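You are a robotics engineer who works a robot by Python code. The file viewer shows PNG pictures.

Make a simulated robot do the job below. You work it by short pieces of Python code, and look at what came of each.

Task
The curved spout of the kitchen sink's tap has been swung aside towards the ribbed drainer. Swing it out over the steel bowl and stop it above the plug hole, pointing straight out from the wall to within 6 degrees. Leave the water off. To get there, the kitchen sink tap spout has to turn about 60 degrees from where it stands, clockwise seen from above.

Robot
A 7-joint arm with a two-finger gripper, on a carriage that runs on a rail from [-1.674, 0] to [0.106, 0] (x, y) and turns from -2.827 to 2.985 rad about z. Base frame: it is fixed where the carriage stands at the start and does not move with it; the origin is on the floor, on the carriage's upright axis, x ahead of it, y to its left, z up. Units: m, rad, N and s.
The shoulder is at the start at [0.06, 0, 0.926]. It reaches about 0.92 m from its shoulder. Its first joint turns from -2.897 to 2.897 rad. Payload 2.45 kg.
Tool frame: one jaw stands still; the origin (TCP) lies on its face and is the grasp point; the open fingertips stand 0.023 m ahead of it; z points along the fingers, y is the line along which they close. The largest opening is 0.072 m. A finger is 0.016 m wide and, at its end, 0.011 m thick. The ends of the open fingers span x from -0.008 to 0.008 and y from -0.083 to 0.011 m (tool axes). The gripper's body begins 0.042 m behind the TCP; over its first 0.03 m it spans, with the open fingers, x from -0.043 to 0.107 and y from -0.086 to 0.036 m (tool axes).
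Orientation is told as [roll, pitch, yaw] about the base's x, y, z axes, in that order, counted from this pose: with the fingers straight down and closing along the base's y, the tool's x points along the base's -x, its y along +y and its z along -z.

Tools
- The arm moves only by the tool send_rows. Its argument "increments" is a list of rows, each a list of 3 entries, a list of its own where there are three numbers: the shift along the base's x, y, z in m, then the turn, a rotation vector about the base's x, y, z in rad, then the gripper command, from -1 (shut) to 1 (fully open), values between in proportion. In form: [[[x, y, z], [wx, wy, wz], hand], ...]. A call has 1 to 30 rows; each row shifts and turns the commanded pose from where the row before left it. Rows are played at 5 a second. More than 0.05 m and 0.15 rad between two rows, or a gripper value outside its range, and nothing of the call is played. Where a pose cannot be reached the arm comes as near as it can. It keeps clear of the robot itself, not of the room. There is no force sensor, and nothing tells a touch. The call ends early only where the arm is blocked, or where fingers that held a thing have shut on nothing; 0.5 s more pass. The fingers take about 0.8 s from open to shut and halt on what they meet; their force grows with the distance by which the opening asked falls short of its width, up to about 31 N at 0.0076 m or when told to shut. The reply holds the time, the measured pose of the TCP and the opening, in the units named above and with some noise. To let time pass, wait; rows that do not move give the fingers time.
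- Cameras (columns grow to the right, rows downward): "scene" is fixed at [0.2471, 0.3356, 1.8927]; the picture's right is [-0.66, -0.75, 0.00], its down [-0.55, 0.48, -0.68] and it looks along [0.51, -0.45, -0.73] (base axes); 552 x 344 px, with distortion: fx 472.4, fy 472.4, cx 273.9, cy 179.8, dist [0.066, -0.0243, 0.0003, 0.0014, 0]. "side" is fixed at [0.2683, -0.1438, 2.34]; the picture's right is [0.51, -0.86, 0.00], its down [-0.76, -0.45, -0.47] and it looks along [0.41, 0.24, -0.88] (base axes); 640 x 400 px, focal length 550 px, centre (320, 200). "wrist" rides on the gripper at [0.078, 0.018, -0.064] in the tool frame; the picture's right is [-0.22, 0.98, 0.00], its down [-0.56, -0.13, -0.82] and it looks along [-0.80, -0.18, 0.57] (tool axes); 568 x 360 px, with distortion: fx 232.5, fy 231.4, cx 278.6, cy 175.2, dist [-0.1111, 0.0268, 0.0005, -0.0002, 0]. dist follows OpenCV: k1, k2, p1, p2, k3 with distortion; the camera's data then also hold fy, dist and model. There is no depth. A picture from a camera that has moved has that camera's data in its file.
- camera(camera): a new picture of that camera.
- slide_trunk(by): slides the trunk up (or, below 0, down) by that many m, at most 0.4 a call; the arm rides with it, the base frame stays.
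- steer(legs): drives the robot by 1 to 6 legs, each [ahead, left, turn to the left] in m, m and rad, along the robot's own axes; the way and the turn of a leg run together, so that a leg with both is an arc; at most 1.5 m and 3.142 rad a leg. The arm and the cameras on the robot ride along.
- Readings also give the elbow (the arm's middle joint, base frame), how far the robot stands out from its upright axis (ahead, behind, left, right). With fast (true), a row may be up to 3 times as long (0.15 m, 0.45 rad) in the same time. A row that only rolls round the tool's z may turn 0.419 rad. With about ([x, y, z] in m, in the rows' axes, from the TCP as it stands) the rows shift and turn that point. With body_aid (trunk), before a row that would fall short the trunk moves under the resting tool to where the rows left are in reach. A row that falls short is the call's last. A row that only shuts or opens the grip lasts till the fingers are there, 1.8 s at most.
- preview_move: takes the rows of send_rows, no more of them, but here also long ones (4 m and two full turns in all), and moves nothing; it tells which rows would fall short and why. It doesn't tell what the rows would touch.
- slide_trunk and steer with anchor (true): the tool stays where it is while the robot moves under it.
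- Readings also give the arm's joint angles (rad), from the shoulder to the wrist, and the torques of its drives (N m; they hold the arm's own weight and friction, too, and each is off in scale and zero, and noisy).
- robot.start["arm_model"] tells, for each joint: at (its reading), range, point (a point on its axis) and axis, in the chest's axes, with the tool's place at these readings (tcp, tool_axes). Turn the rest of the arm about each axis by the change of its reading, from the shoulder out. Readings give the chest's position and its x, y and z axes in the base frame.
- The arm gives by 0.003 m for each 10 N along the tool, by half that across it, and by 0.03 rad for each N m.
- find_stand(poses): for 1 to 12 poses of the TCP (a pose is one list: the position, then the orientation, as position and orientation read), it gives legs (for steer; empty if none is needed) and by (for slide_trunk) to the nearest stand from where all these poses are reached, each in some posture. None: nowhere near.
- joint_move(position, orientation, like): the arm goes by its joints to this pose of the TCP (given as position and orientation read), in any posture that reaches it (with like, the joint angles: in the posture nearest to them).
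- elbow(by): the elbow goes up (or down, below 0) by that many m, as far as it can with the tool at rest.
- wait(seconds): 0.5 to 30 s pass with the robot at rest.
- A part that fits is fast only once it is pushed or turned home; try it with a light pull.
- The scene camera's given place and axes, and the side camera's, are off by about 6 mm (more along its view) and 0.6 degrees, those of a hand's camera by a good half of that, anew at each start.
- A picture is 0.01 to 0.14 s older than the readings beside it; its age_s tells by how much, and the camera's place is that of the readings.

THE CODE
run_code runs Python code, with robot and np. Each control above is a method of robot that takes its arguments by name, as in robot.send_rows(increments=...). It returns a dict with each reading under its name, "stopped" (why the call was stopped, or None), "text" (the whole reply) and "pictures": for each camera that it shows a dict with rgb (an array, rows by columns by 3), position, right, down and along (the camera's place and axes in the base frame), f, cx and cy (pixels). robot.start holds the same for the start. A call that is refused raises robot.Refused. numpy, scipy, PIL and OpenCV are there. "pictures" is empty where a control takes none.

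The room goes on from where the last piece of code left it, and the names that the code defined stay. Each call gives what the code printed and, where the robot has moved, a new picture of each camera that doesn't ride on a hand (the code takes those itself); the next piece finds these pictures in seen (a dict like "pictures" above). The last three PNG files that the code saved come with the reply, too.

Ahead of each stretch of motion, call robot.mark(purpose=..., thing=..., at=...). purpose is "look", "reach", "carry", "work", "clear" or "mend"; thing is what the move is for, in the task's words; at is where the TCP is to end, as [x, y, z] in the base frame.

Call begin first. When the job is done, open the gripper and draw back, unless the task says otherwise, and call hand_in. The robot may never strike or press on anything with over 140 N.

Request:
begin()

```text
The code runs in /workdir/runs/start0.
t: 0.0
position: [0.3598, -0.1345, 1.3323]
orientation: [0.001, -0.003, 0.0]
finger_gap: 0.0722
joint angles: [0.45, 0.052, 0.028, 1.035, -1.274, 2.836, -1.696]
joint torques: [0.19, -8.49, 0.57, -6.93, -0.22, 0.0, -0.11]
elbow: [0.1126, -0.0288, 1.3272]
trunk travel left (down, up): [-0.409, 0.181]
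robot x, y, heading: [-0.0004, 0.0021, -0.005]
stands out: [0.413, 1.884, 0.222, 0.222]
chest position: [-0.0002, 0.001, 0.9261]
chest axes: [[1.0, 0.0, 0.0], [0.0, 1.0, 0.0], [0.0, 0.0, 1.0]]
at 0 s; pictures: scene, side
```

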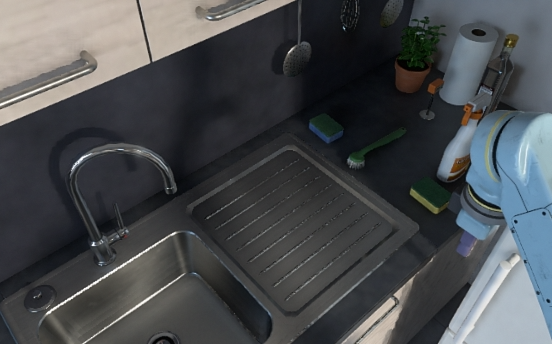

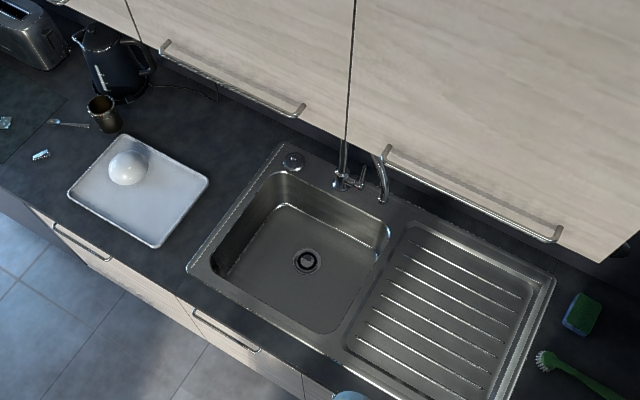

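```python
from PIL import Image
import cv2
s=robot.start
print(s.keys())
print(s['arm_model'])
for k,p in s['pictures'].items():
    print(k,{a:b for a,b in p.items() if a!='rgb'})
w=robot.camera(camera='wrist')
print(w['text'])
pw=w['pictures']['wrist']
print({a:b for a,b in pw.items() if a!='rgb'})
Image.fromarray(pw['rgb']).resize((1136,720),Image.LANCZOS).save('w.png')
Image.fromarray(s['pictures']['scene']['rgb']).crop((20,120,240,344)).resize((1100,1120),Image.BICUBIC).save('a.png')
Image.fromarray(s['pictures']['side']['rgb']).crop((260,120,420,290)).resize((960,1020),Image.BICUBIC).save('b.png')
```

```text
dict_keys(['stopped', 'text', 't', 'position', 'orientation', 'finger_gap', 'joint angles', 'joint torques', 'elbow', 'trunk travel left (down, up)', 'robot x, y, heading', 'stands out', 'chest position', 'chest axes', 'pictures', 'arm_model'])
{'at': [0.45064, 0.05184, 0.02723, 1.03463, -1.27322, 2.83633, -1.69576], 'range': [[-2.86234, 2.86234], [-1.46608, 2.05949], [-2.56563, 2.56563], [0.03491, 2.56563], [-2.86234, 2.86234], [-2.86234, 2.86234], [-3.00197, 3.00197]], 'point': [[0.06, 0.0, -0.1684], [0.06, 0.0, 0.0], [0.0657, -0.0027, 0.1216], [0.1138, -0.0249, 0.4034], [0.1812, -0.0553, 0.4855], [0.3589, -0.1356, 0.5882], [0.359, -0.1356, 0.5182]], 'axis': [[0.0, 0.0, -1.0], [0.4356, 0.9001, 0.0], [0.0466, -0.0226, 0.9987], [0.4109, 0.9117, 0.0014], [0.8065, -0.3642, 0.4657], [0.8596, -0.1082, -0.4994], [0.001, 0.0003, -1.0]], 'slides': [False, False, False, False, False, False, False], 'tcp': [0.3591, -0.1356, 0.4066], 'tool_axes': [[-1.0, 0.0005, -0.001], [0.0005, 1.0, 0.0003], [0.001, 0.0003, -1.0]]}
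scene {'position': array([0.2471, 0.3356, 1.8927]), 'right': array([-0.6629, -0.7487,  0.    ]), 'down': array([-0.5469,  0.4842, -0.683 ]), 'along': array([ 0.5113, -0.4528, -0.7305]), 'f': 472.4, 'cx': 273.9, 'cy': 179.8, 'fy': 472.4, 'dist': array([ 0.066 , -0.0243,  0.0003,  0.0014,  0.    ]), 'model': 'radial', 'age_s': 0.054}
wrist {'position': array([ 0.279 , -0.1178,  1.396 ]), 'right': array([2.175e-01, 9.760e-01, 4.000e-04]), 'down': array([ 0.5582, -0.1247,  0.8203]), 'along': array([ 0.8007, -0.1781, -0.572 ]), 'f': 232.5, 'cx': 278.6, 'cy': 175.2, 'fy': 231.4, 'dist': array([-0.1111,  0.0268,  0.0005, -0.0002,  0.    ]), 'model': 'radial', 'age_s': 0.026}
side {'position': array([ 0.2683, -0.1438,  2.34  ]), 'right': array([ 0.5097, -0.8604,  0.    ]), 'down': array([-0.7577, -0.4489, -0.4736]), 'along': array([ 0.4075,  0.2414, -0.8807]), 'f': 549.5, 'cx': 320.0, 'cy': 200.0, 'age_s': 0.061}
taken
{'position': array([ 0.279 , -0.1178,  1.396 ]), 'right': array([2.175e-01, 9.760e-01, 4.000e-04]), 'down': array([ 0.5582, -0.1247,  0.8203]), 'along': array([ 0.8007, -0.1781, -0.572 ]), 'f': 232.5, 'cx': 278.6, 'cy': 175.2, 'fy': 231.4, 'dist': array([-0.1111,  0.0268,  0.0005, -0.0002,  0.    ]), 'model': 'radial', 'age_s': 0.026}
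at 0 s; pictures: w.png, a.png, b.png
```

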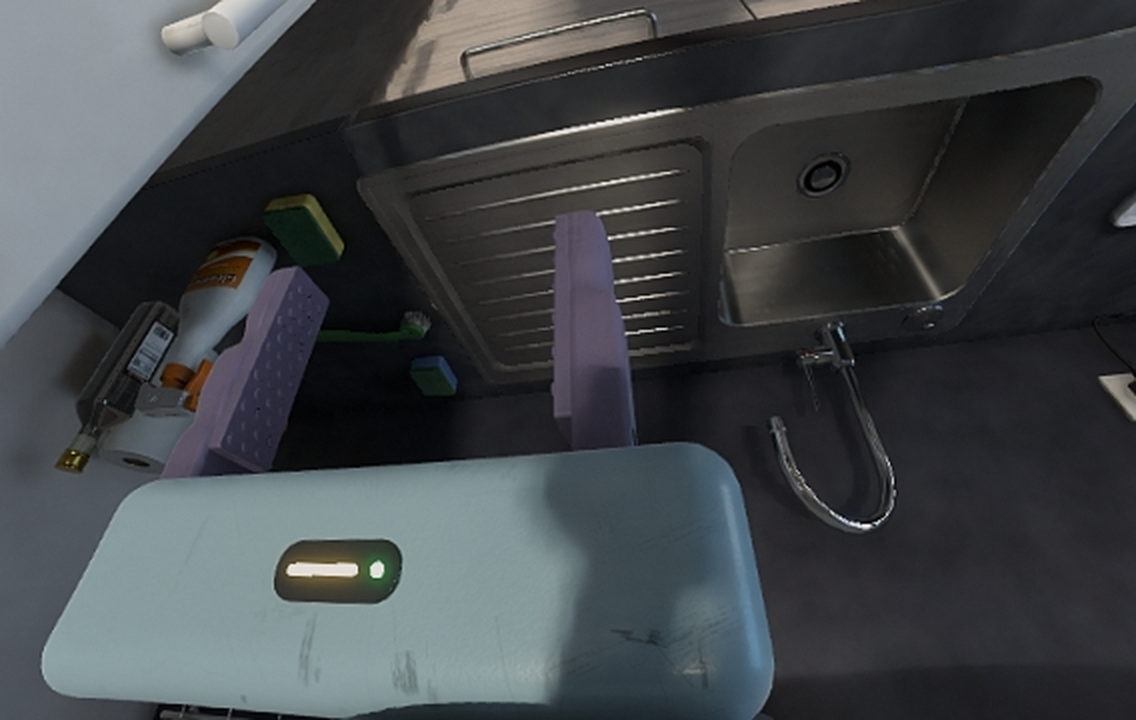

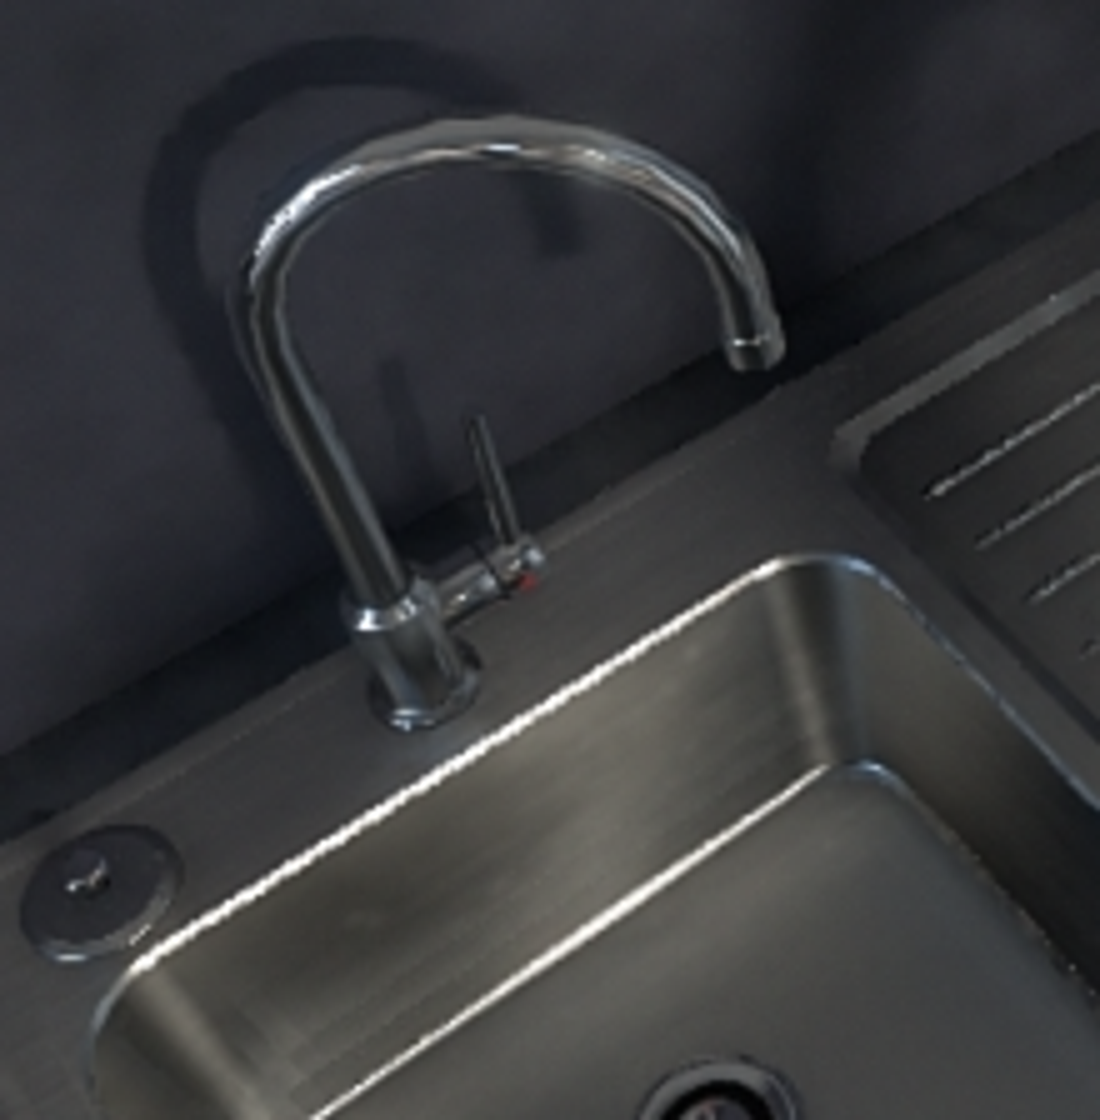

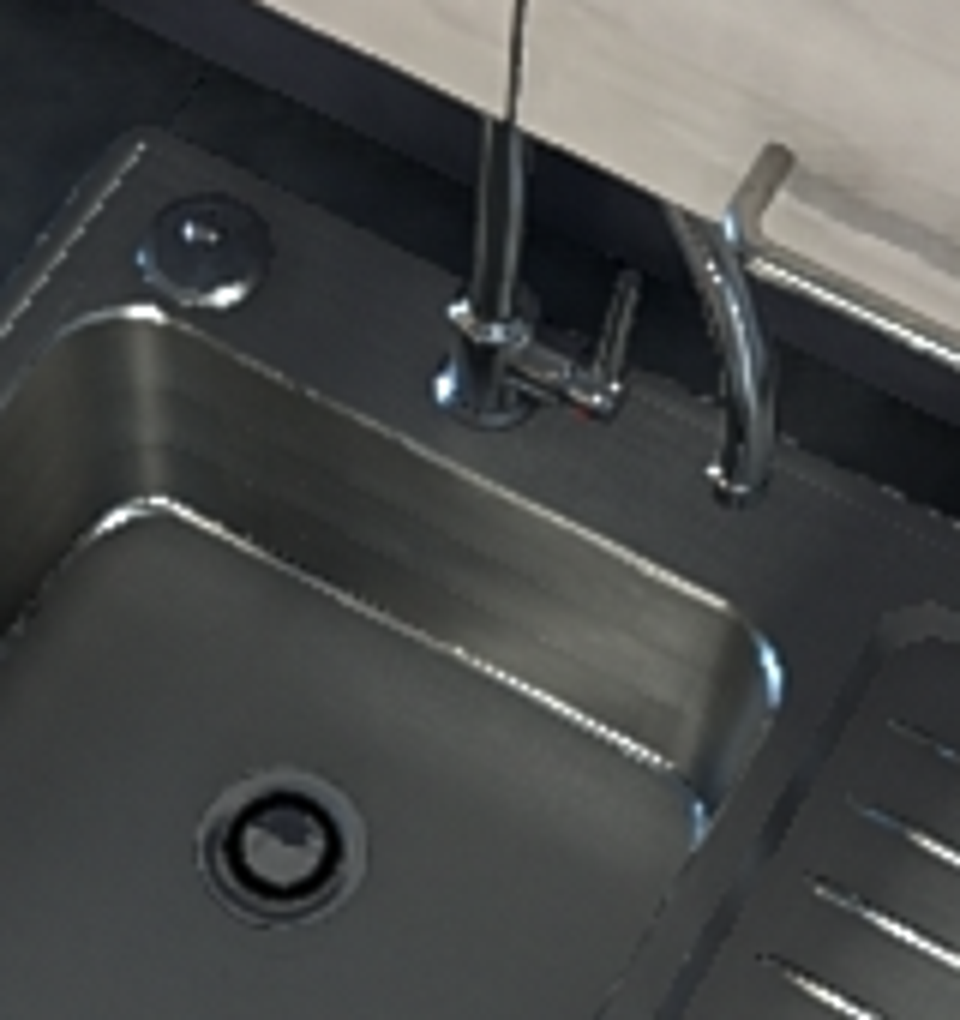

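```python
from scipy.optimize import least_squares
from scipy.spatial.transform import Rotation as Rot
def K(p): return np.array([[p['f'],0,p['cx']],[0,p.get('fy',p['f']),p['cy']],[0,0,1.]])
def D(p): return np.array(p.get('dist',np.zeros(5)),float)
def Rm(p): return np.array([p['right'],p['down'],p['along']],float)
def ray(p,uv):
    n=cv2.undistortPointsIter(np.array([[uv]],float),K(p),D(p),None,None,(3,100,1e-9))[0,0]
    d=Rm(p).T@np.array([n[0],n[1],1]); return np.array(p['position']),d/np.linalg.norm(d)
def proj(p,X):
    X=np.atleast_2d(X).astype(float); c=(X-p['position'])@Rm(p).T
    return cv2.projectPoints(c,np.zeros(3),np.zeros(3),K(p),D(p))[0][:,0]
def tri(obs):
    A=np.zeros((3,3));b=np.zeros(3)
    for p,uv in obs:
        o,d=ray(p,uv);M=np.eye(3)-np.outer(d,d);A+=M;b+=M@o
    X=np.linalg.solve(A,b)
    return X,[np.round(proj(p,X)[0]-uv,1) for p,uv in obs]
def onz(p,uv,z):
    o,d=ray(p,uv);return o+d*(z-o[2])/d[2]
sc=s['pictures']['scene'];sd=s['pictures']['side']
A=lambda x,y:(20+x/5-.5,120+y/5-.5)
B=lambda x,y:(260+x/6-.5,120+y/6-.5)
W=lambda x,y:(x/2-.5,y/2-.5)
np.set_printoptions(precision=4,suppress=True)
for n,a,b,c in [('base',A(423,683),B(486,385),W(832,332)),('tip',A(755,352),B(738,484),W(776,422)),('lever',A(476,418),B(632,275),W(817,408)),('drain',A(718,1120),B(283,845),W(823,175)),('plug',A(88,875),B(203,228),W(927,320)),('red',A(527,581),B(580,411),W(802,354))]:
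    print(n,tri([(sc,a),(sd,b),(pw,c)]),tri([(sc,a),(sd,b)])[0])
Image.fromarray(pw['rgb']).crop((360,140,480,280)).resize((960,1120),Image.BICUBIC).save('w.png')
```

```text
base (array([1.0035, 0.2167, 0.9203]), [array([-0.9,  3.6]), array([1.2, 0.7]), array([-0.4,  2. ])]) [0.9895 0.2138 0.9482]
tip (array([0.9118, 0.0523, 1.1189]), [array([-1.3,  2.7]), array([0.7, 0.9]), array([-0.7,  1.9])]) [0.9041 0.0519 1.1344]
lever (array([1.0127, 0.1502, 1.0595]), [array([-2.5,  3.3]), array([1.4, 1.9]), array([-0.5,  2.2])]) [0.9979 0.1484 1.0851]
drain (array([0.798 , 0.2111, 0.7544]), [array([-0.1,  6.1]), array([1.9, 1.3]), array([-0.1,  4. ])]) [0.7838 0.2078 0.8048]
plug (array([1.0052, 0.3812, 0.9238]), [array([-2.9,  5.7]), array([1.7, 2. ]), array([-0.9,  3.2])]) [0.9829 0.3707 0.968 ]
red (array([0.9942, 0.156 , 0.961 ]), [array([-0.9,  2.6]), array([2.7, 1.1]), array([1.3, 1.1])]) [0.9761 0.157  0.9916]
at 0 s; pictures: w.png
```

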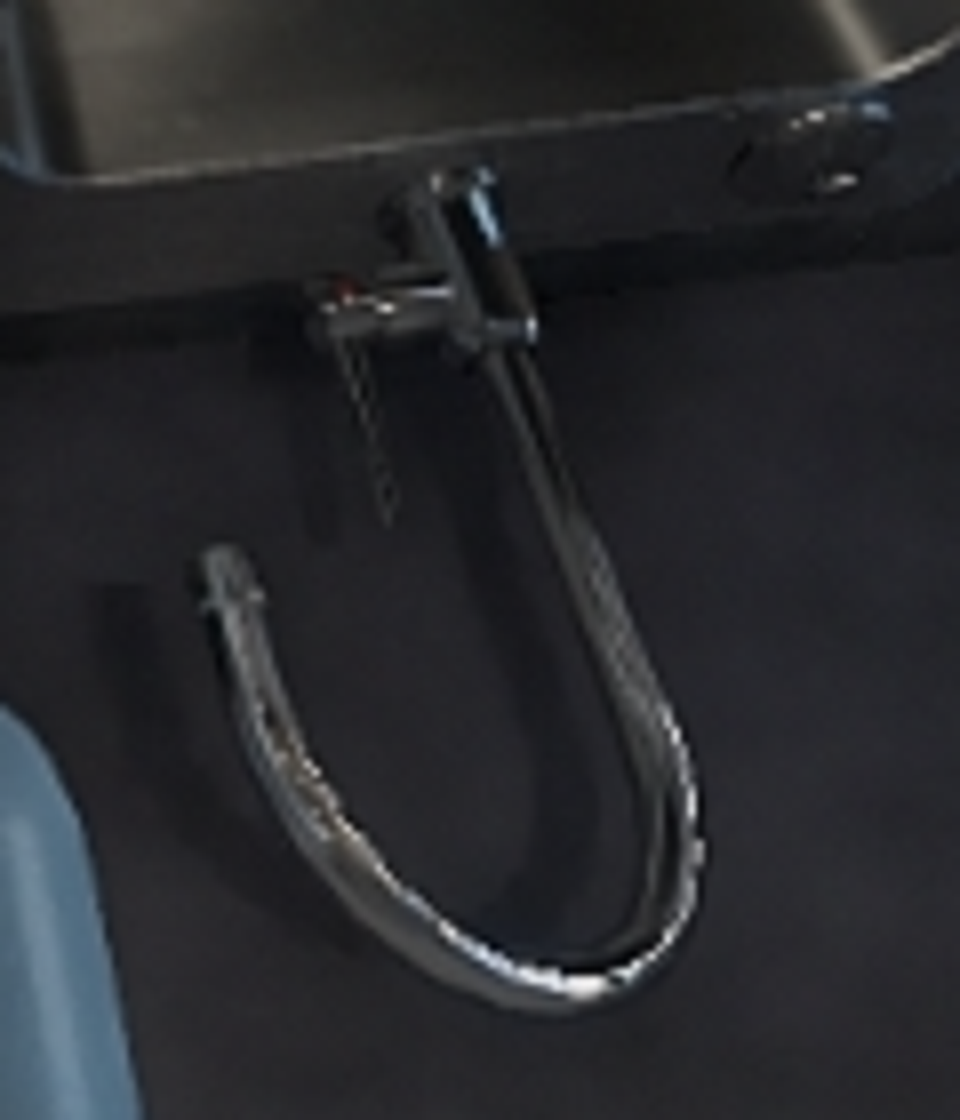

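```python
def avg(cam,n=6):
    ps=[robot.camera(camera=cam)['pictures'][cam] for _ in range(n)]
    p=dict(ps[-1]);p['rgb']=np.mean([q['rgb'] for q in ps],0).round().astype(np.uint8)
    for k in ['position','right','down','along']: p[k]=np.mean([q[k] for q in ps],0)
    return p
def gam(a,g=.65): return (255*(a/255.)**g).astype(np.uint8)
def show(p,name,box=None,k=3,g=.65):
    im=Image.fromarray(gam(p['rgb'],g))
    if box: im=im.crop(box)
    im.resize((im.width*k,im.height*k),Image.BICUBIC).save(name)
sc=avg('scene',3);sd=avg('side',3);pw=avg('wrist',3)
show(sc,'a.png');show(sd,'b.png');show(pw,'w.png')
```

```text
at 0 s; pictures: a.png, b.png, w.png
```

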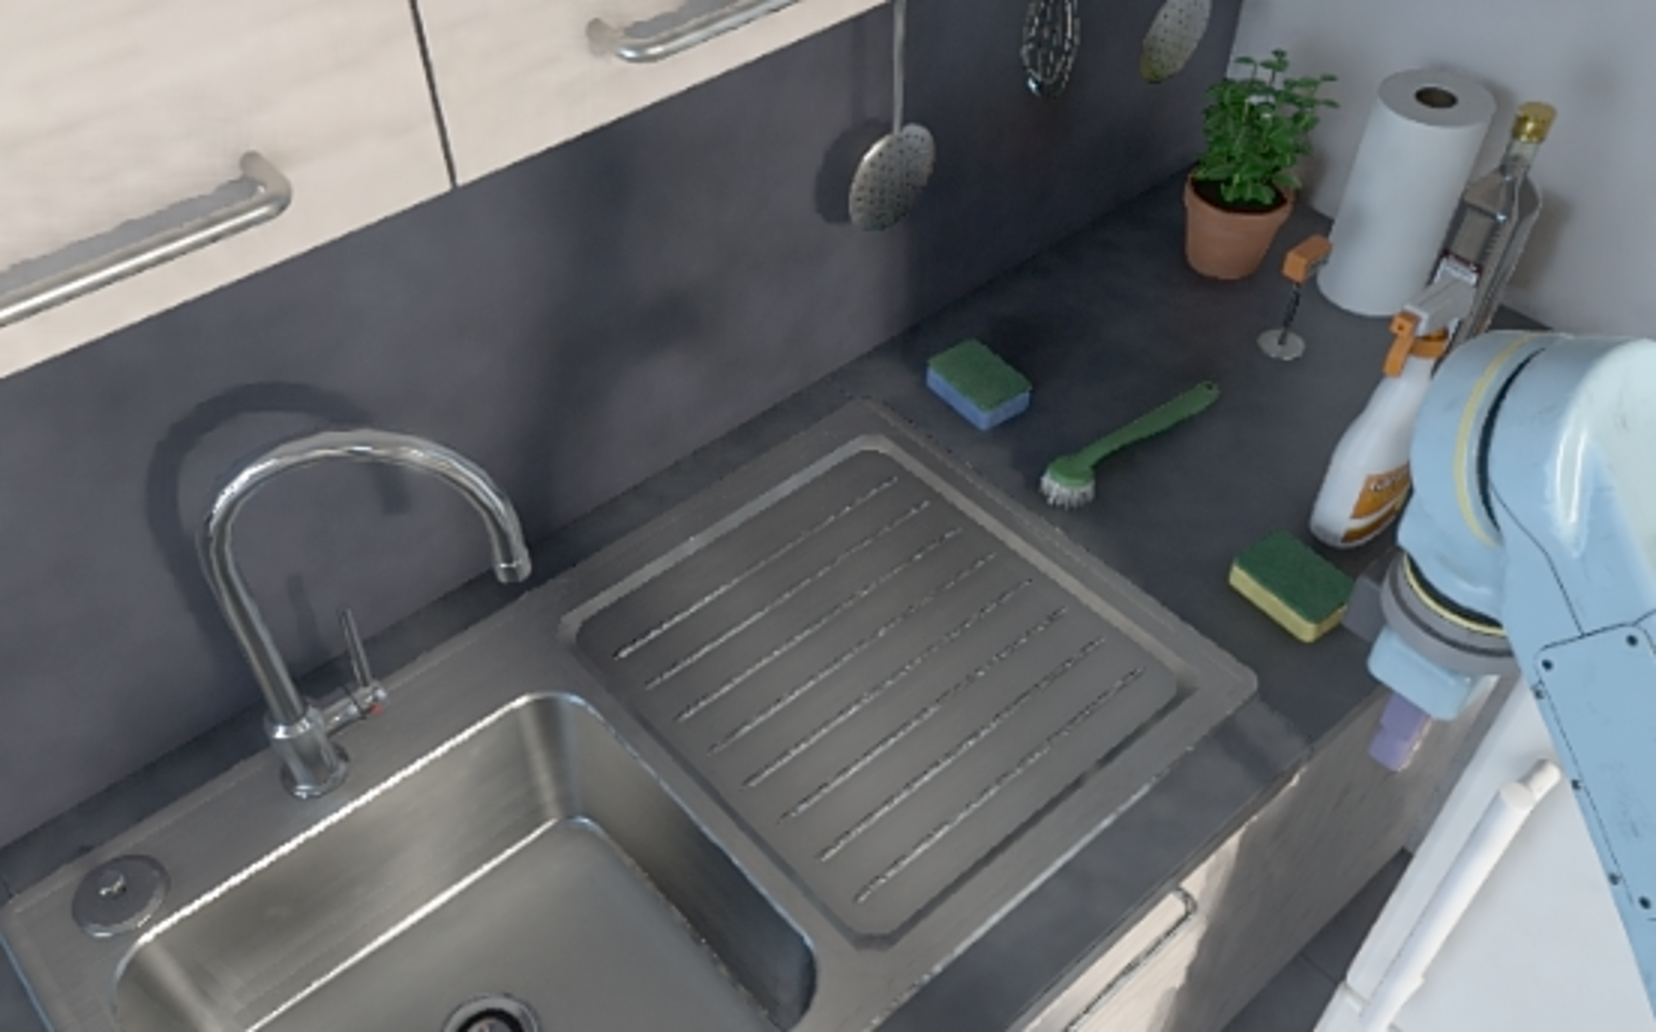

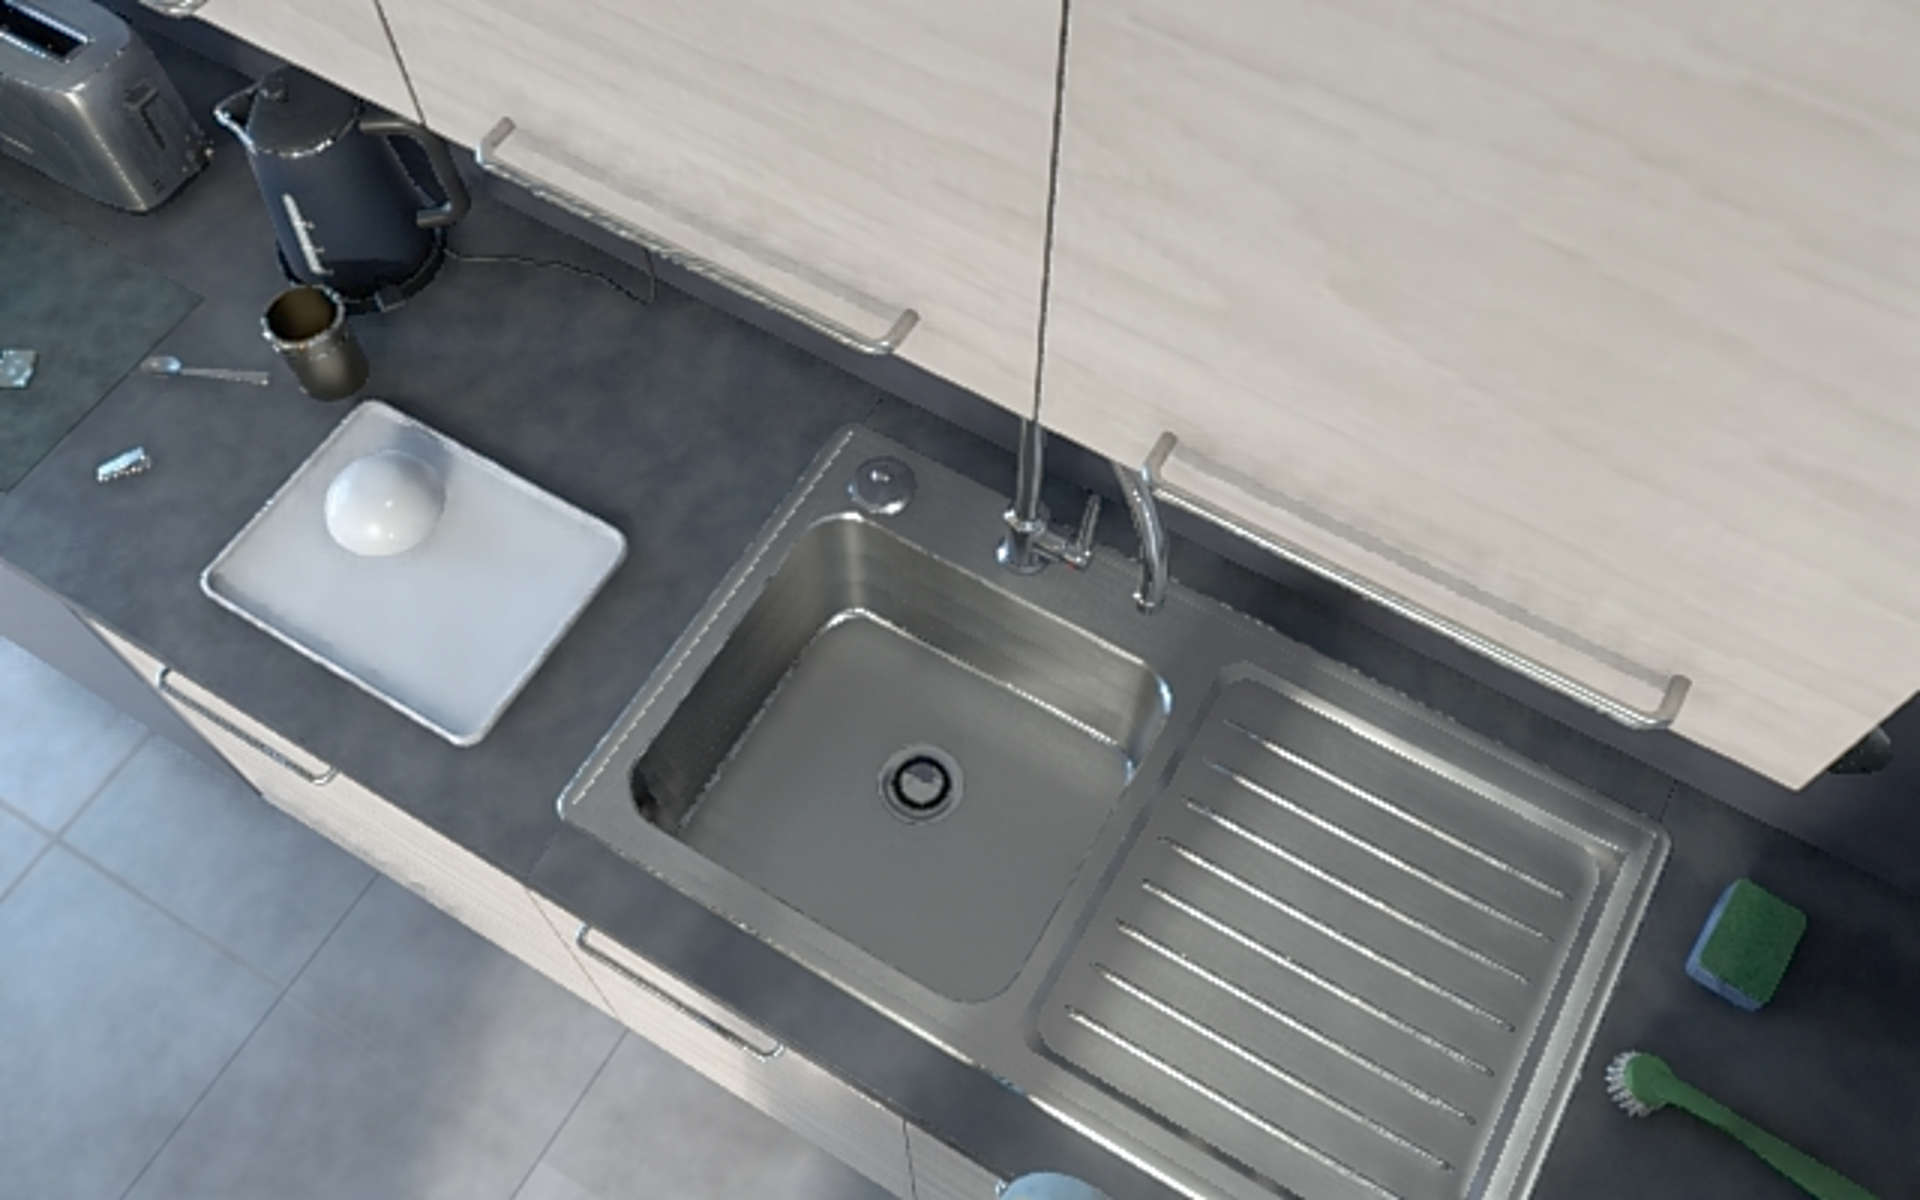

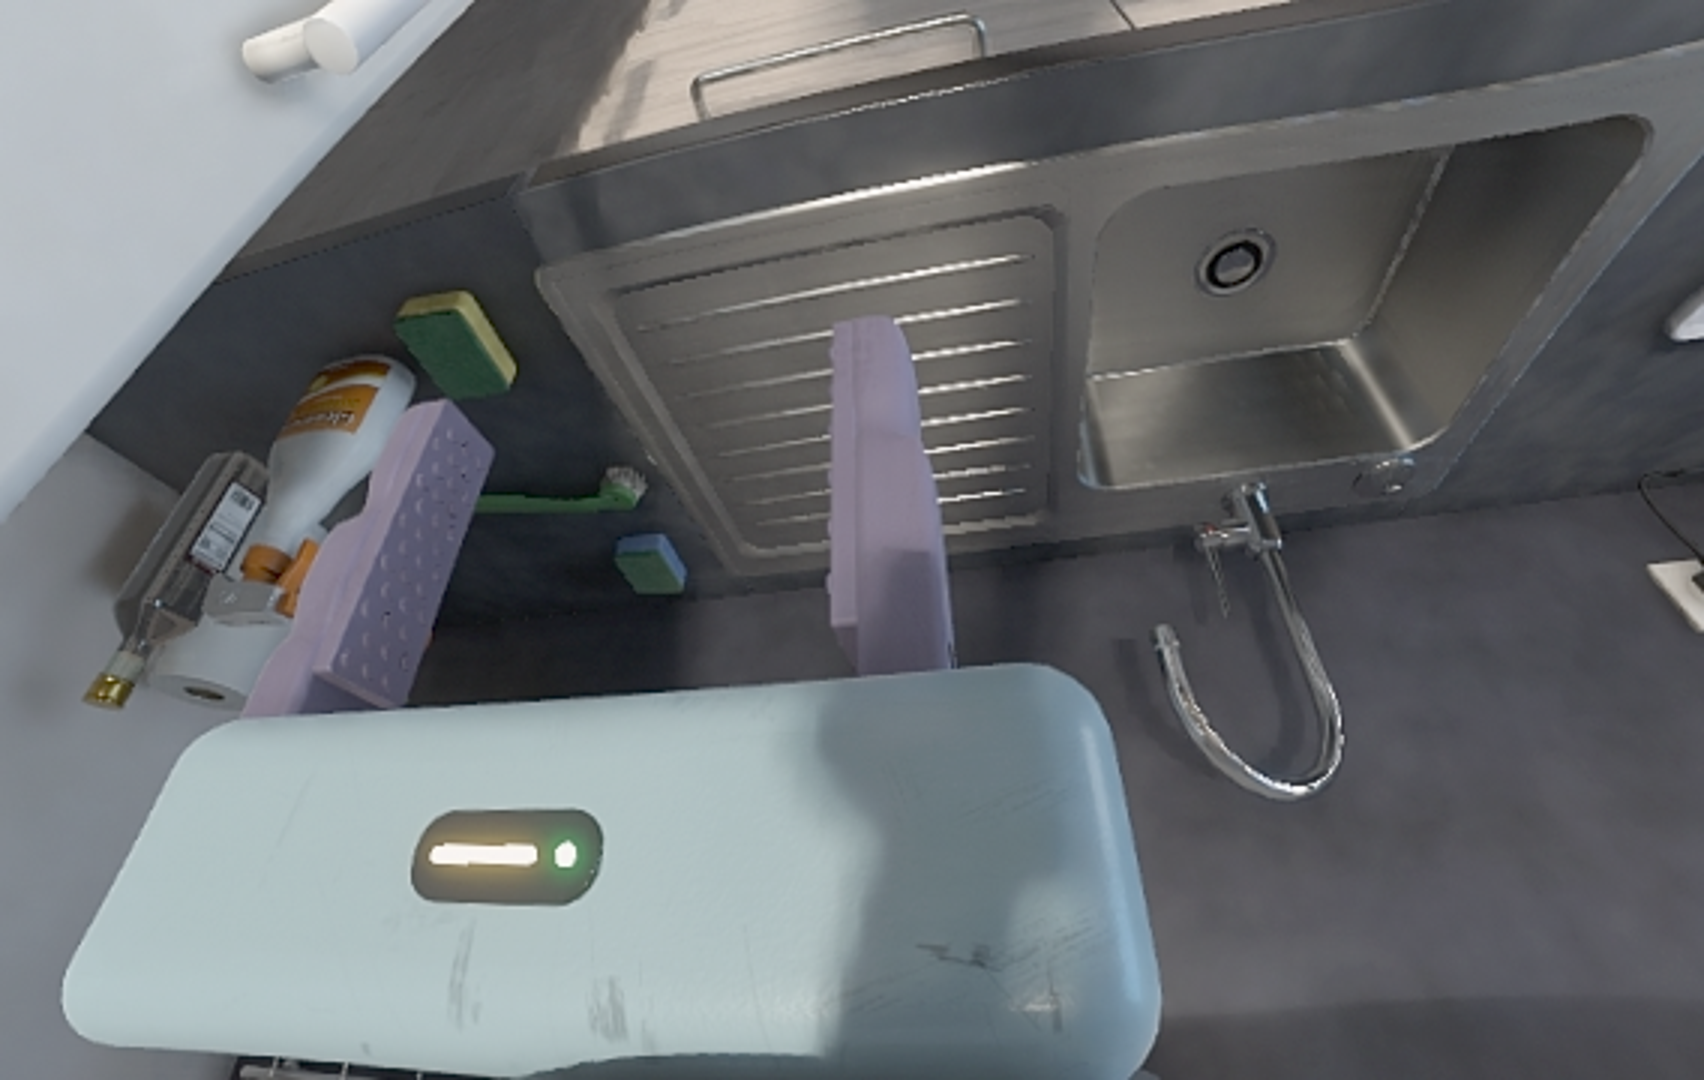

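```python
T=lambda x,y:(x/3-.5,y/3-.5)
Wz=lambda x,y:(360+x/8-.5,140+y/8-.5)
cams=[sc,sd,pw]
pts={'base':{0:A(423,683),1:B(486,385),2:Wz(438,210)},
'tip':{0:A(755,352),1:B(738,484),2:Wz(228,578)},
'lever':{0:A(476,418),1:B(632,275),2:Wz(388,520)},
'drain':{1:B(283,845),2:T(1235,263)},
'red':{0:A(527,581),1:B(580,411),2:Wz(345,288)},
'plugc':{0:T(121,895),1:T(882,486),2:T(1385,477)},
'r1a':{0:T(615,657),1:T(1227,721),2:T(1028,490)},
'r1b':{0:T(897,478),1:T(1566,896),2:T(755,524)},
'r8a':{0:T(857,901),1:T(1068,1009),2:T(1034,257)},
'r8b':{0:T(1142,669),2:T(638,330)},
'r7a':{0:T(820,859),1:T(1094,964),2:T(1030,301)},
'r7b':{0:T(1104,639),1:T(1452,1168),2:T(660,364)},
'r5a':{0:T(745,786),1:T(1142,880),2:T(1032,377)},
'r5b':{0:T(1032,580),1:T(1494,1074),2:T(696,427)},
'cFR':{0:T(1256,682),2:T(536,272)},
'cBR':{0:T(866,398),1:T(1668,835),2:T(735,574)},
'cBL':{0:T(2,910),1:T(850,425)},
'brush':{0:T(1068,472),1:T(1645,1078),2:T(620,494)},
'cab':{0:T(455,188),1:T(1035,420)},
'h1':{0:T(252,163),1:T(911,316)},
'h2':{0:T(598,33),1:T(1168,438)},
'fr':{0:T(1517,797),2:T(330,43)},
}
def adj(p,v):
    q=dict(p);R=Rot.from_rotvec(v[3:]).as_matrix()
    q['position']=np.array(p['position'])+v[:3]
    for k in ['right','down','along']: q[k]=R@np.array(p[k])
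    return q
names=list(pts)
X0=np.array([tri([(cams[i],uv) for i,uv in pts[n].items()])[0] for n in names])
sig=np.array([[.005]*3+[.007]*3,[.005]*3+[.007]*3,[.0025]*3+[.005]*3])
def res(v):
    cv=v[:18].reshape(3,6);X=v[18:].reshape(-1,3);cs=[adj(c,x) for c,x in zip(cams,cv)]
    r=list((cv/sig).ravel())
    for n,x in zip(names,X):
        for i,uv in pts[n].items(): r+=list((proj(cs[i],x)[0]-uv)/.7)
    return np.array(r)
o=least_squares(res,np.r_[np.zeros(18),X0.ravel()],loss='soft_l1',x_scale=.01)
cvv=o.x[:18].reshape(3,6);print(cvv,np.sqrt(np.mean(o.fun[18:]**2))*.7)
P=dict(zip(names,o.x[18:].reshape(-1,3)))
for n in names: print(n,P[n])
cs=[adj(c,x) for c,x in zip(cams,cvv)]
for uv in [T(0,555),T(525,880),T(905,1120)]: print('front',onz(cs[1],uv,P['cBR'][2]))
for uv in [T(655,290),T(1675,780)]: print('wall',onz(cs[1],uv,P['cBR'][2]))
# spout centre line on its vertical plane
b=P['base'];d=(P['tip']-b)*[1,1,0];r=np.linalg.norm(d);d/=r;n=np.cross(d,[0,0,1]);print(r,np.degrees(np.arctan2(-d[1],-d[0])))
for c,uvs in [(cs[0],[A(*u) for u in [(378,590),(320,465),(270,345),(262,280),(295,215),(380,165),(490,142),(600,160),(690,210),(735,270),(752,330),(756,360)]]),(cs[2],[Wz(*u) for u in [(510,360),(590,570),(665,760),(675,880),(630,970),(560,990),(450,950),(350,865),(280,760),(245,660),(222,560)]])]:
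    for uv in uvs:
        oo,dd=ray(c,uv);X=oo+dd*((b-oo)@n)/(dd@n);print(round((X-b)@d,4),round(X[2],4),end=' | ')
    print()
```

```text
[[-0.002   0.005   0.0029  0.0048  0.0062  0.0008]
 [-0.0007  0.0014 -0.004   0.      0.0006 -0.0051]
 [ 0.0006 -0.0014  0.0002 -0.0003 -0.0012  0.001 ]] 0.33511642307961836
base [1.0088 0.2194 0.91  ]
tip [0.9104 0.0544 1.1177]
lever [1.0117 0.1516 1.0572]
drain [0.8066 0.2225 0.7262]
red [0.994  0.1607 0.9555]
plugc [1.0017 0.3809 0.9118]
r1a [ 0.9498 -0.0365  0.8992]
r1b [ 0.9463 -0.3748  0.9019]
r8a [ 0.6304 -0.0353  0.9037]
r8b [ 0.6349 -0.3806  0.8961]
r7a [ 0.6769 -0.0377  0.9018]
r7b [ 0.6765 -0.377   0.8995]
r5a [ 0.7683 -0.0371  0.9005]
r5b [ 0.766  -0.378   0.9006]
cFR [ 0.5589 -0.4412  0.8953]
cBR [ 1.0505 -0.4341  0.9033]
cBL [1.0489 0.4502 0.9121]
brush [ 0.8177 -0.4833  0.9321]
cab [0.7667 0.1    1.5316]
h1 [0.7645 0.1826 1.5794]
h2 [0.7646 0.0169 1.5772]
fr [ 0.3305 -0.3436  1.0846]
front [0.4904 1.1051 0.9033]
front [0.4852 0.4432 0.9033]
front [0.4787 0.037  0.9033]
wall [1.0965 0.7335 0.9033]
wall [ 1.1044 -0.4226  0.9033]
0.19213748068996617 59.17787915781333
-0.0009 0.9884 | -0.0005 1.0812 | 0.0021 1.1596 | 0.0102 1.1972 | 0.0324 1.2301 | 0.0699 1.2508 | 0.1123 1.2558 | 0.1507 1.2394 | 0.1798 1.2058 | 0.1916 1.1677 | 0.1926 1.1296 | 0.1913 1.11 | 
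-0.0042 0.9898 | -0.0023 1.0895 | -0.0036 1.1687 | 0.0156 1.2158 | 0.0555 1.2497 | 0.093 1.2579 | 0.1385 1.2467 | 0.1724 1.2205 | 0.1908 1.1861 | 0.1944 1.1505 | 0.1923 1.1122 |
at 0 s; pictures: none, as the robot has not moved
```

```python
AX=np.array([1.008,.220,0]);RAD=.192
R0=np.diag([-1.,1,-1])
def Rtool(yaw,tilt): # tilt below horizontal, deg
    return Rot.from_euler('xyz',[0,-np.radians(90-tilt),np.radians(yaw)]).as_matrix()@R0
def rpy(R): return Rot.from_matrix(R@R0.T).as_euler('xyz')
def Rof(o): return Rot.from_euler('xyz',o).as_matrix()@R0
def tube(a,z,r=None):
    a=np.radians(a);r=r or RAD;return AX+[-r*np.cos(a),-r*np.sin(a),z]
am=s['arm_model'];q0=np.array(am['at']);rng=np.array(am['range'])
def fk(q,chest):
    R=np.eye(3);t=np.zeros(3);ps=[];ax=[]
    for i in range(7):
        p=np.array(am['point'][i]);a=np.array(am['axis'][i]);a=a/np.linalg.norm(a)
        ps.append(R@p+t+chest);ax.append(R@a)
        Ri=Rot.from_rotvec(a*(q[i]-q0[i])).as_matrix();t=t+R@(p-Ri@p);R=R@Ri
    x=R@np.array(am['tcp'])+t+chest;Rt=R@np.array(am['tool_axes']).T
    J=np.array([np.r_[np.cross(a,x-p),a] for a,p in zip(ax,ps)]).T
    return x,Rt,J,np.array(ps)
def ik(q,x,R,chest):
    q=q.copy();Wt=np.diag([1,1,1,.3,.3,.3])
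    for _ in range(40):
        xx,RR,J,_=fk(q,chest);e=Wt@np.r_[x-xx,Rot.from_matrix(R@RR.T).as_rotvec()];J=Wt@J
        if np.linalg.norm(e)<2e-4:break
        q=np.clip(q+J.T@np.linalg.solve(J@J.T+1e-4*np.eye(6),e),rng[:,0],rng[:,1])
    return q,np.linalg.norm(e),np.linalg.svd(J)[1][-1]
def line(a,b,n):
    rv=Rot.from_matrix(b[1]@a[1].T).as_rotvec()
    return [(a[0]+(b[0]-a[0])*k/n,Rot.from_rotvec(rv*k/n).as_matrix()@a[1]) for k in range(1,n+1)]
def rows(start,poses,g):
    out=[];a=start
    for i,b in enumerate(poses):
        out.append([(b[0]-a[0]).tolist(),Rot.from_matrix(b[1]@a[1].T).as_rotvec().tolist(),g[i] if np.ndim(g) else g]);a=b
    return out
st=(np.array(s['position']),Rof(s['orientation']))
def path(y0,tilt,z=1.15):
    def g(a):
        R=Rtool(y0-(59-a),tilt);return tube(a,z)+R[:,1]*.011,R
    G=g(59);pre=(G[0]-G[1][:,2]*.09,G[1]);E=g(0)
    return pre,line(pre,G,3)+[g(a) for a in np.linspace(59,0,11)[1:]]+line(E,(E[0]-E[1][:,2]*.1,E[1]),3)
for dx,dz in [(.1,0),(.1,.15)]:
  for y0 in [59,45,30]:
    for tilt in [0,15,30,45]:
        off=np.array([dx,0,dz]);pre,pp=path(y0,tilt);ch=np.array(s['chest position'])+off
        al=line((st[0]+off,st[1]),pre,12)+pp;q=q0;Q=[];E=[];S=[]
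        for x,R in al:
            q,e,sv=ik(q,x,R,ch);Q.append(q);E.append(e);S.append(sv)
        Q=np.array(Q)
        pv=robot.preview_move(increments=rows((st[0]+off,st[1]),al,1))
        print(dx,dz,y0,tilt,'err %.4f sv %.3f'%(max(E),min(S[12:])),'step %.2f %.2f'%(np.abs(np.diff(Q[:12],axis=0)).max(),np.abs(np.diff(Q[12:],axis=0)).max()),Q[14].round(2),Q[24].round(2),pv['text'][:110].replace('\n',' '))
print(pv)
```

```text
0.1 0 59 0 err 0.0007 sv 0.069 step 0.29 0.53 [ 0.3   0.86  0.38  0.91  1.04  1.22 -2.09] [-1.19  0.9  -1.39  1.57  2.86  0.35 -2.16] every row is in reach
0.1 0 59 15 err 0.0001 sv 0.024 step 0.26 0.51 [ 0.26  0.87  0.36  0.73  0.65  1.26 -1.78] [-1.03  0.63 -0.97  1.46  2.86 -0.04 -2.32] every row is in reach
0.1 0 59 30 err 0.0002 sv 0.007 step 0.27 0.50 [ 0.15  1.01  0.32  0.27  0.16  1.6  -1.54] [-0.9   0.6  -0.83  1.28  0.07  0.47  0.16] every row is in reach
0.1 0 59 45 err 0.0788 sv 0.001 step 0.94 2.72 [ 0.22  1.01  1.16  0.35 -0.91  1.72 -1.34] [ 2.2  -0.9   1.69  1.02  0.69  1.22 -0.47] would fall short: row 11, 12 (row 11: the arm is stretched; short by 0.037 m and 0.105 rad; another posture of
0.1 0 45 0 err 0.0008 sv 0.066 step 0.28 0.50 [ 0.3   0.74  0.38  1.15  1.37  0.89 -2.2 ] [-1.21  1.04 -1.51  1.46  2.86 -0.02 -1.82] every row is in reach
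0.1 0 45 15 err 0.0002 sv 0.025 step 0.25 0.52 [ 0.27  0.73  0.36  1.01  0.86  0.86 -1.71] [-1.1   0.76 -1.13  1.34  2.86 -0.33 -1.97] every row is in reach
0.1 0 45 30 err 0.0002 sv 0.059 step 0.22 0.25 [ 0.19  0.78  0.32  0.77  0.33  1.08 -1.33] [-1.01  0.76 -1.1   1.16  0.02  0.69  0.36] every row is in reach
0.1 0 45 45 err 0.0078 sv 0.007 step 0.40 0.60 [ 0.07  1.03  0.6   0.11 -0.56  1.71 -1.22] [-0.71  0.68 -0.59  0.9  -0.38  1.13  0.32] would fall short: row 12 (row 12: the arm is stretched; short by 0.008 m and 0.017 rad; another posture of the
0.1 0 30 0 err 0.0007 sv 0.058 step 0.38 0.52 [ 0.28  0.66  0.41  1.31  1.86  0.59 -2.49] [-1.16  1.07 -1.46  1.27  2.86 -0.48 -1.57] every row is in reach
0.1 0 30 15 err 0.0002 sv 0.017 step 0.27 0.32 [ 0.26  0.65  0.41  1.18  1.02  0.45 -1.59] [-0.18  0.73  0.76  1.15  1.8  -1.6  -1.01] every row is in reach
0.1 0 30 30 err 0.0002 sv 0.073 step 0.23 0.24 [ 0.16  0.68  0.29  0.96  0.3   0.74 -1.  ] [-0.98  0.88 -1.19  0.97 -0.17  1.02  0.56] every row is in reach
0.1 0 30 45 err 0.0002 sv 0.037 step 0.18 0.23 [ 0.07  0.83  0.27  0.55 -0.19  1.27 -0.86] [-0.64  0.78 -0.47  0.68 -0.7   1.44  0.5 ] every row is in reach
0.1 0.15 59 0 err 0.0103 sv 0.090 step 0.30 0.76 [ 0.35  0.99  0.43  1.14  1.16  1.19 -2.47] [-1.21  1.37 -1.56  1.74  2.86  0.61 -1.81] every row is in reach
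0.1 0.15 59 15 err 0.0002 sv 0.053 step 0.28 0.41 [ 0.33  0.94  0.42  1.08  0.88  1.07 -2.15] [-1.12  0.93 -1.14  1.68  2.86  0.35 -2.21] every row is in reach
0.1 0.15 59 30 err 0.0002 sv 0.022 step 0.25 0.34 [ 0.28  0.93  0.39  0.97  0.5   1.08 -1.81] [ 0.1   0.76  0.88  1.57  1.51 -0.95 -1.17] every row is in reach
0.1 0.15 59 45 err 0.0002 sv 0.060 step 0.22 0.22 [ 0.2   0.95  0.36  0.78  0.09  1.26 -1.56] [-0.81  0.71 -0.7   1.4   0.23  0.48  0.03] every row is in reach
0.1 0.15 45 0 err 0.0120 sv 0.089 step 0.33 0.71 [ 0.33  0.9   0.41  1.34  1.58  0.97 -2.68] [-1.23  1.41 -1.59  1.63  2.86  0.18 -1.54] every row is in reach
0.1 0.15 45 15 err 0.0002 sv 0.051 step 0.30 0.42 [ 0.35  0.86  0.46  1.28  1.22  0.72 -2.22] [-1.18  1.06 -1.27  1.57  2.86  0.01 -1.82] every row is in reach
0.1 0.15 45 30 err 0.0002 sv 0.029 step 0.26 0.24 [ 0.28  0.83  0.41  1.16  0.67  0.72 -1.66] [-0.11  0.73  0.63  1.47  1.73 -1.09 -1.04] every row is in reach
0.1 0.15 45 45 err 0.0001 sv 0.076 step 0.23 0.19 [ 0.19  0.86  0.34  0.97  0.16  0.95 -1.28] [-0.92  0.83 -0.91  1.31  0.13  0.66  0.31] every row is in reach
0.1 0.15 30 0 err 0.0114 sv 0.103 step 0.48 0.71 [ 0.07  0.8   0.05  1.49  2.09  1.01 -2.87] [-1.2   1.37 -1.51  1.45  2.86 -0.31 -1.34] every row is in reach
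0.1 0.15 30 15 err 0.0002 sv 0.041 step 0.46 0.44 [ 0.38  0.82  0.6   1.43  1.88  0.37 -2.64] [-1.14  1.1  -1.23  1.4   2.86 -0.44 -1.51] every row is in reach
0.1 0.15 30 30 err 0.0002 sv 0.033 step 0.28 0.19 [ 0.27  0.78  0.46  1.3   0.73  0.34 -1.39] [-0.48  0.73  0.09  1.31  2.13 -1.1  -1.05] every row is in reach
0.1 0.15 30 45 err 0.0001 sv 0.085 step 0.24 0.19 [ 0.14  0.79  0.3   1.1   0.11  0.69 -0.89] [-0.93  0.92 -0.98  1.16 -0.06  0.91  0.59] every row is in reach
{'stopped': None, 'text': 'every row is in reach', 'every row is in reach': '', 'pictures': {}}
at 0 s; pictures: scene, side
```

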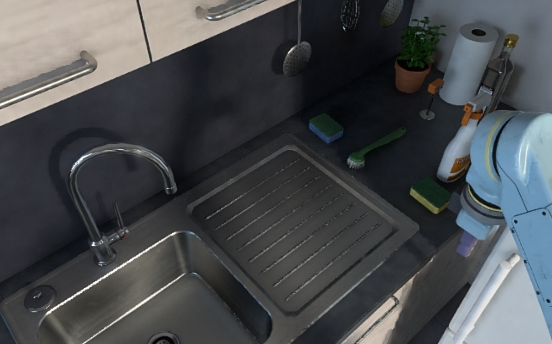

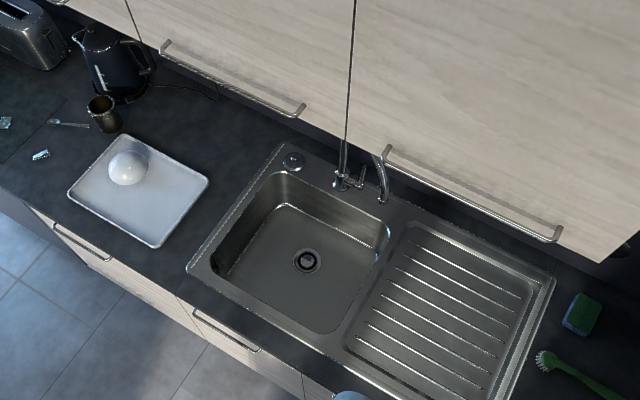

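```python
Y0,TILT,ZG=42,30,1.148
Rg=Rtool(Y0,TILT);C=tube(59.4,ZG)
pre=(C+Rg[:,1]*.025-Rg[:,2]*.08,Rg)
robot.mark(purpose='reach',thing='kitchen sink tap spout',at=(C+Rg[:,1]*.011).tolist())
r=robot.steer(legs=[[.1,0,0]]);print(r['text'])
def pose(r): return np.array(r['position']),Rof(r['orientation'])
def ease(a,b,n,k=.6):
    rv=Rot.from_matrix(b[1]@a[1].T).as_rotvec();u=np.arange(1,n+1)/n;u=(1-k)*u+k*(3*u**2-2*u**3)
    return [(a[0]+(b[0]-a[0])*t,Rot.from_rotvec(rv*t).as_matrix()@a[1]) for t in u]
cur=pose(r);inc=rows(cur,ease(cur,pre,14),1)
pv=robot.preview_move(increments=inc);print(pv['text'])
if r['stopped'] is None and pv['text'].startswith('every'):
    r=robot.send_rows(increments=inc);print(r['text'],pre[0],rpy(Rg))
    w1=avg('wrist',3);show(w1,'w.png');print(proj(w1,[C,tube(59.4,1.108),P['base']])*3+1.5)
```

```text
t: 1.3
position: [0.4583, -0.1355, 1.3331]
orientation: [0.001, -0.003, 0.0]
finger_gap: 0.0722
joint angles: [0.45, 0.052, 0.028, 1.035, -1.274, 2.836, -1.696]
joint torques: [0.34, -8.09, 0.57, -6.5, -0.13, -0.07, -0.01]
elbow: [0.2133, -0.0246, 1.327]
trunk travel left (down, up): [-0.409, 0.181]
robot x, y, heading: [0.1015, 0.0036, -0.0]
stands out: [0.413, 1.983, 0.222, 0.222]
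chest position: [0.0993, 0.0013, 0.9246]
chest axes: [[1.0, 0.0, -0.0001], [0.0, 1.0, 0.0], [0.0001, 0.0, 1.0]]
every row is in reach
t: 4.6
position: [0.8418, 0.0271, 1.1875]
orientation: [-0.004, -1.042, 0.739]
finger_gap: 0.0722
joint angles: [0.323, 0.572, 0.36, 1.045, 0.407, 1.023, -1.365]
joint torques: [0.45, -21.75, 3.29, -8.59, 0.6, -0.3, -0.24]
elbow: [0.4009, -0.0683, 1.2457]
joints allow a turn about the tool's z of: [4.712, -2.269]
trunk travel left (down, up): [-0.409, 0.181]
robot x, y, heading: [0.102, 0.0036, -0.0]
stands out: [0.815, 1.983, 0.222, 0.219]
chest position: [0.0995, 0.0013, 0.9246]
chest axes: [[1.0, 0.0, 0.0001], [0.0, 1.0, 0.0001], [-0.0001, -0.0001, 1.0]] [0.842 0.027 1.188] [ 0.     -1.0472  0.733 ]
[[ 726.3686  229.1549]
 [ 682.9597   38.1983]
 [ 852.8907 -538.268 ]]
at 5 s; pictures: scene, side, w.png
```

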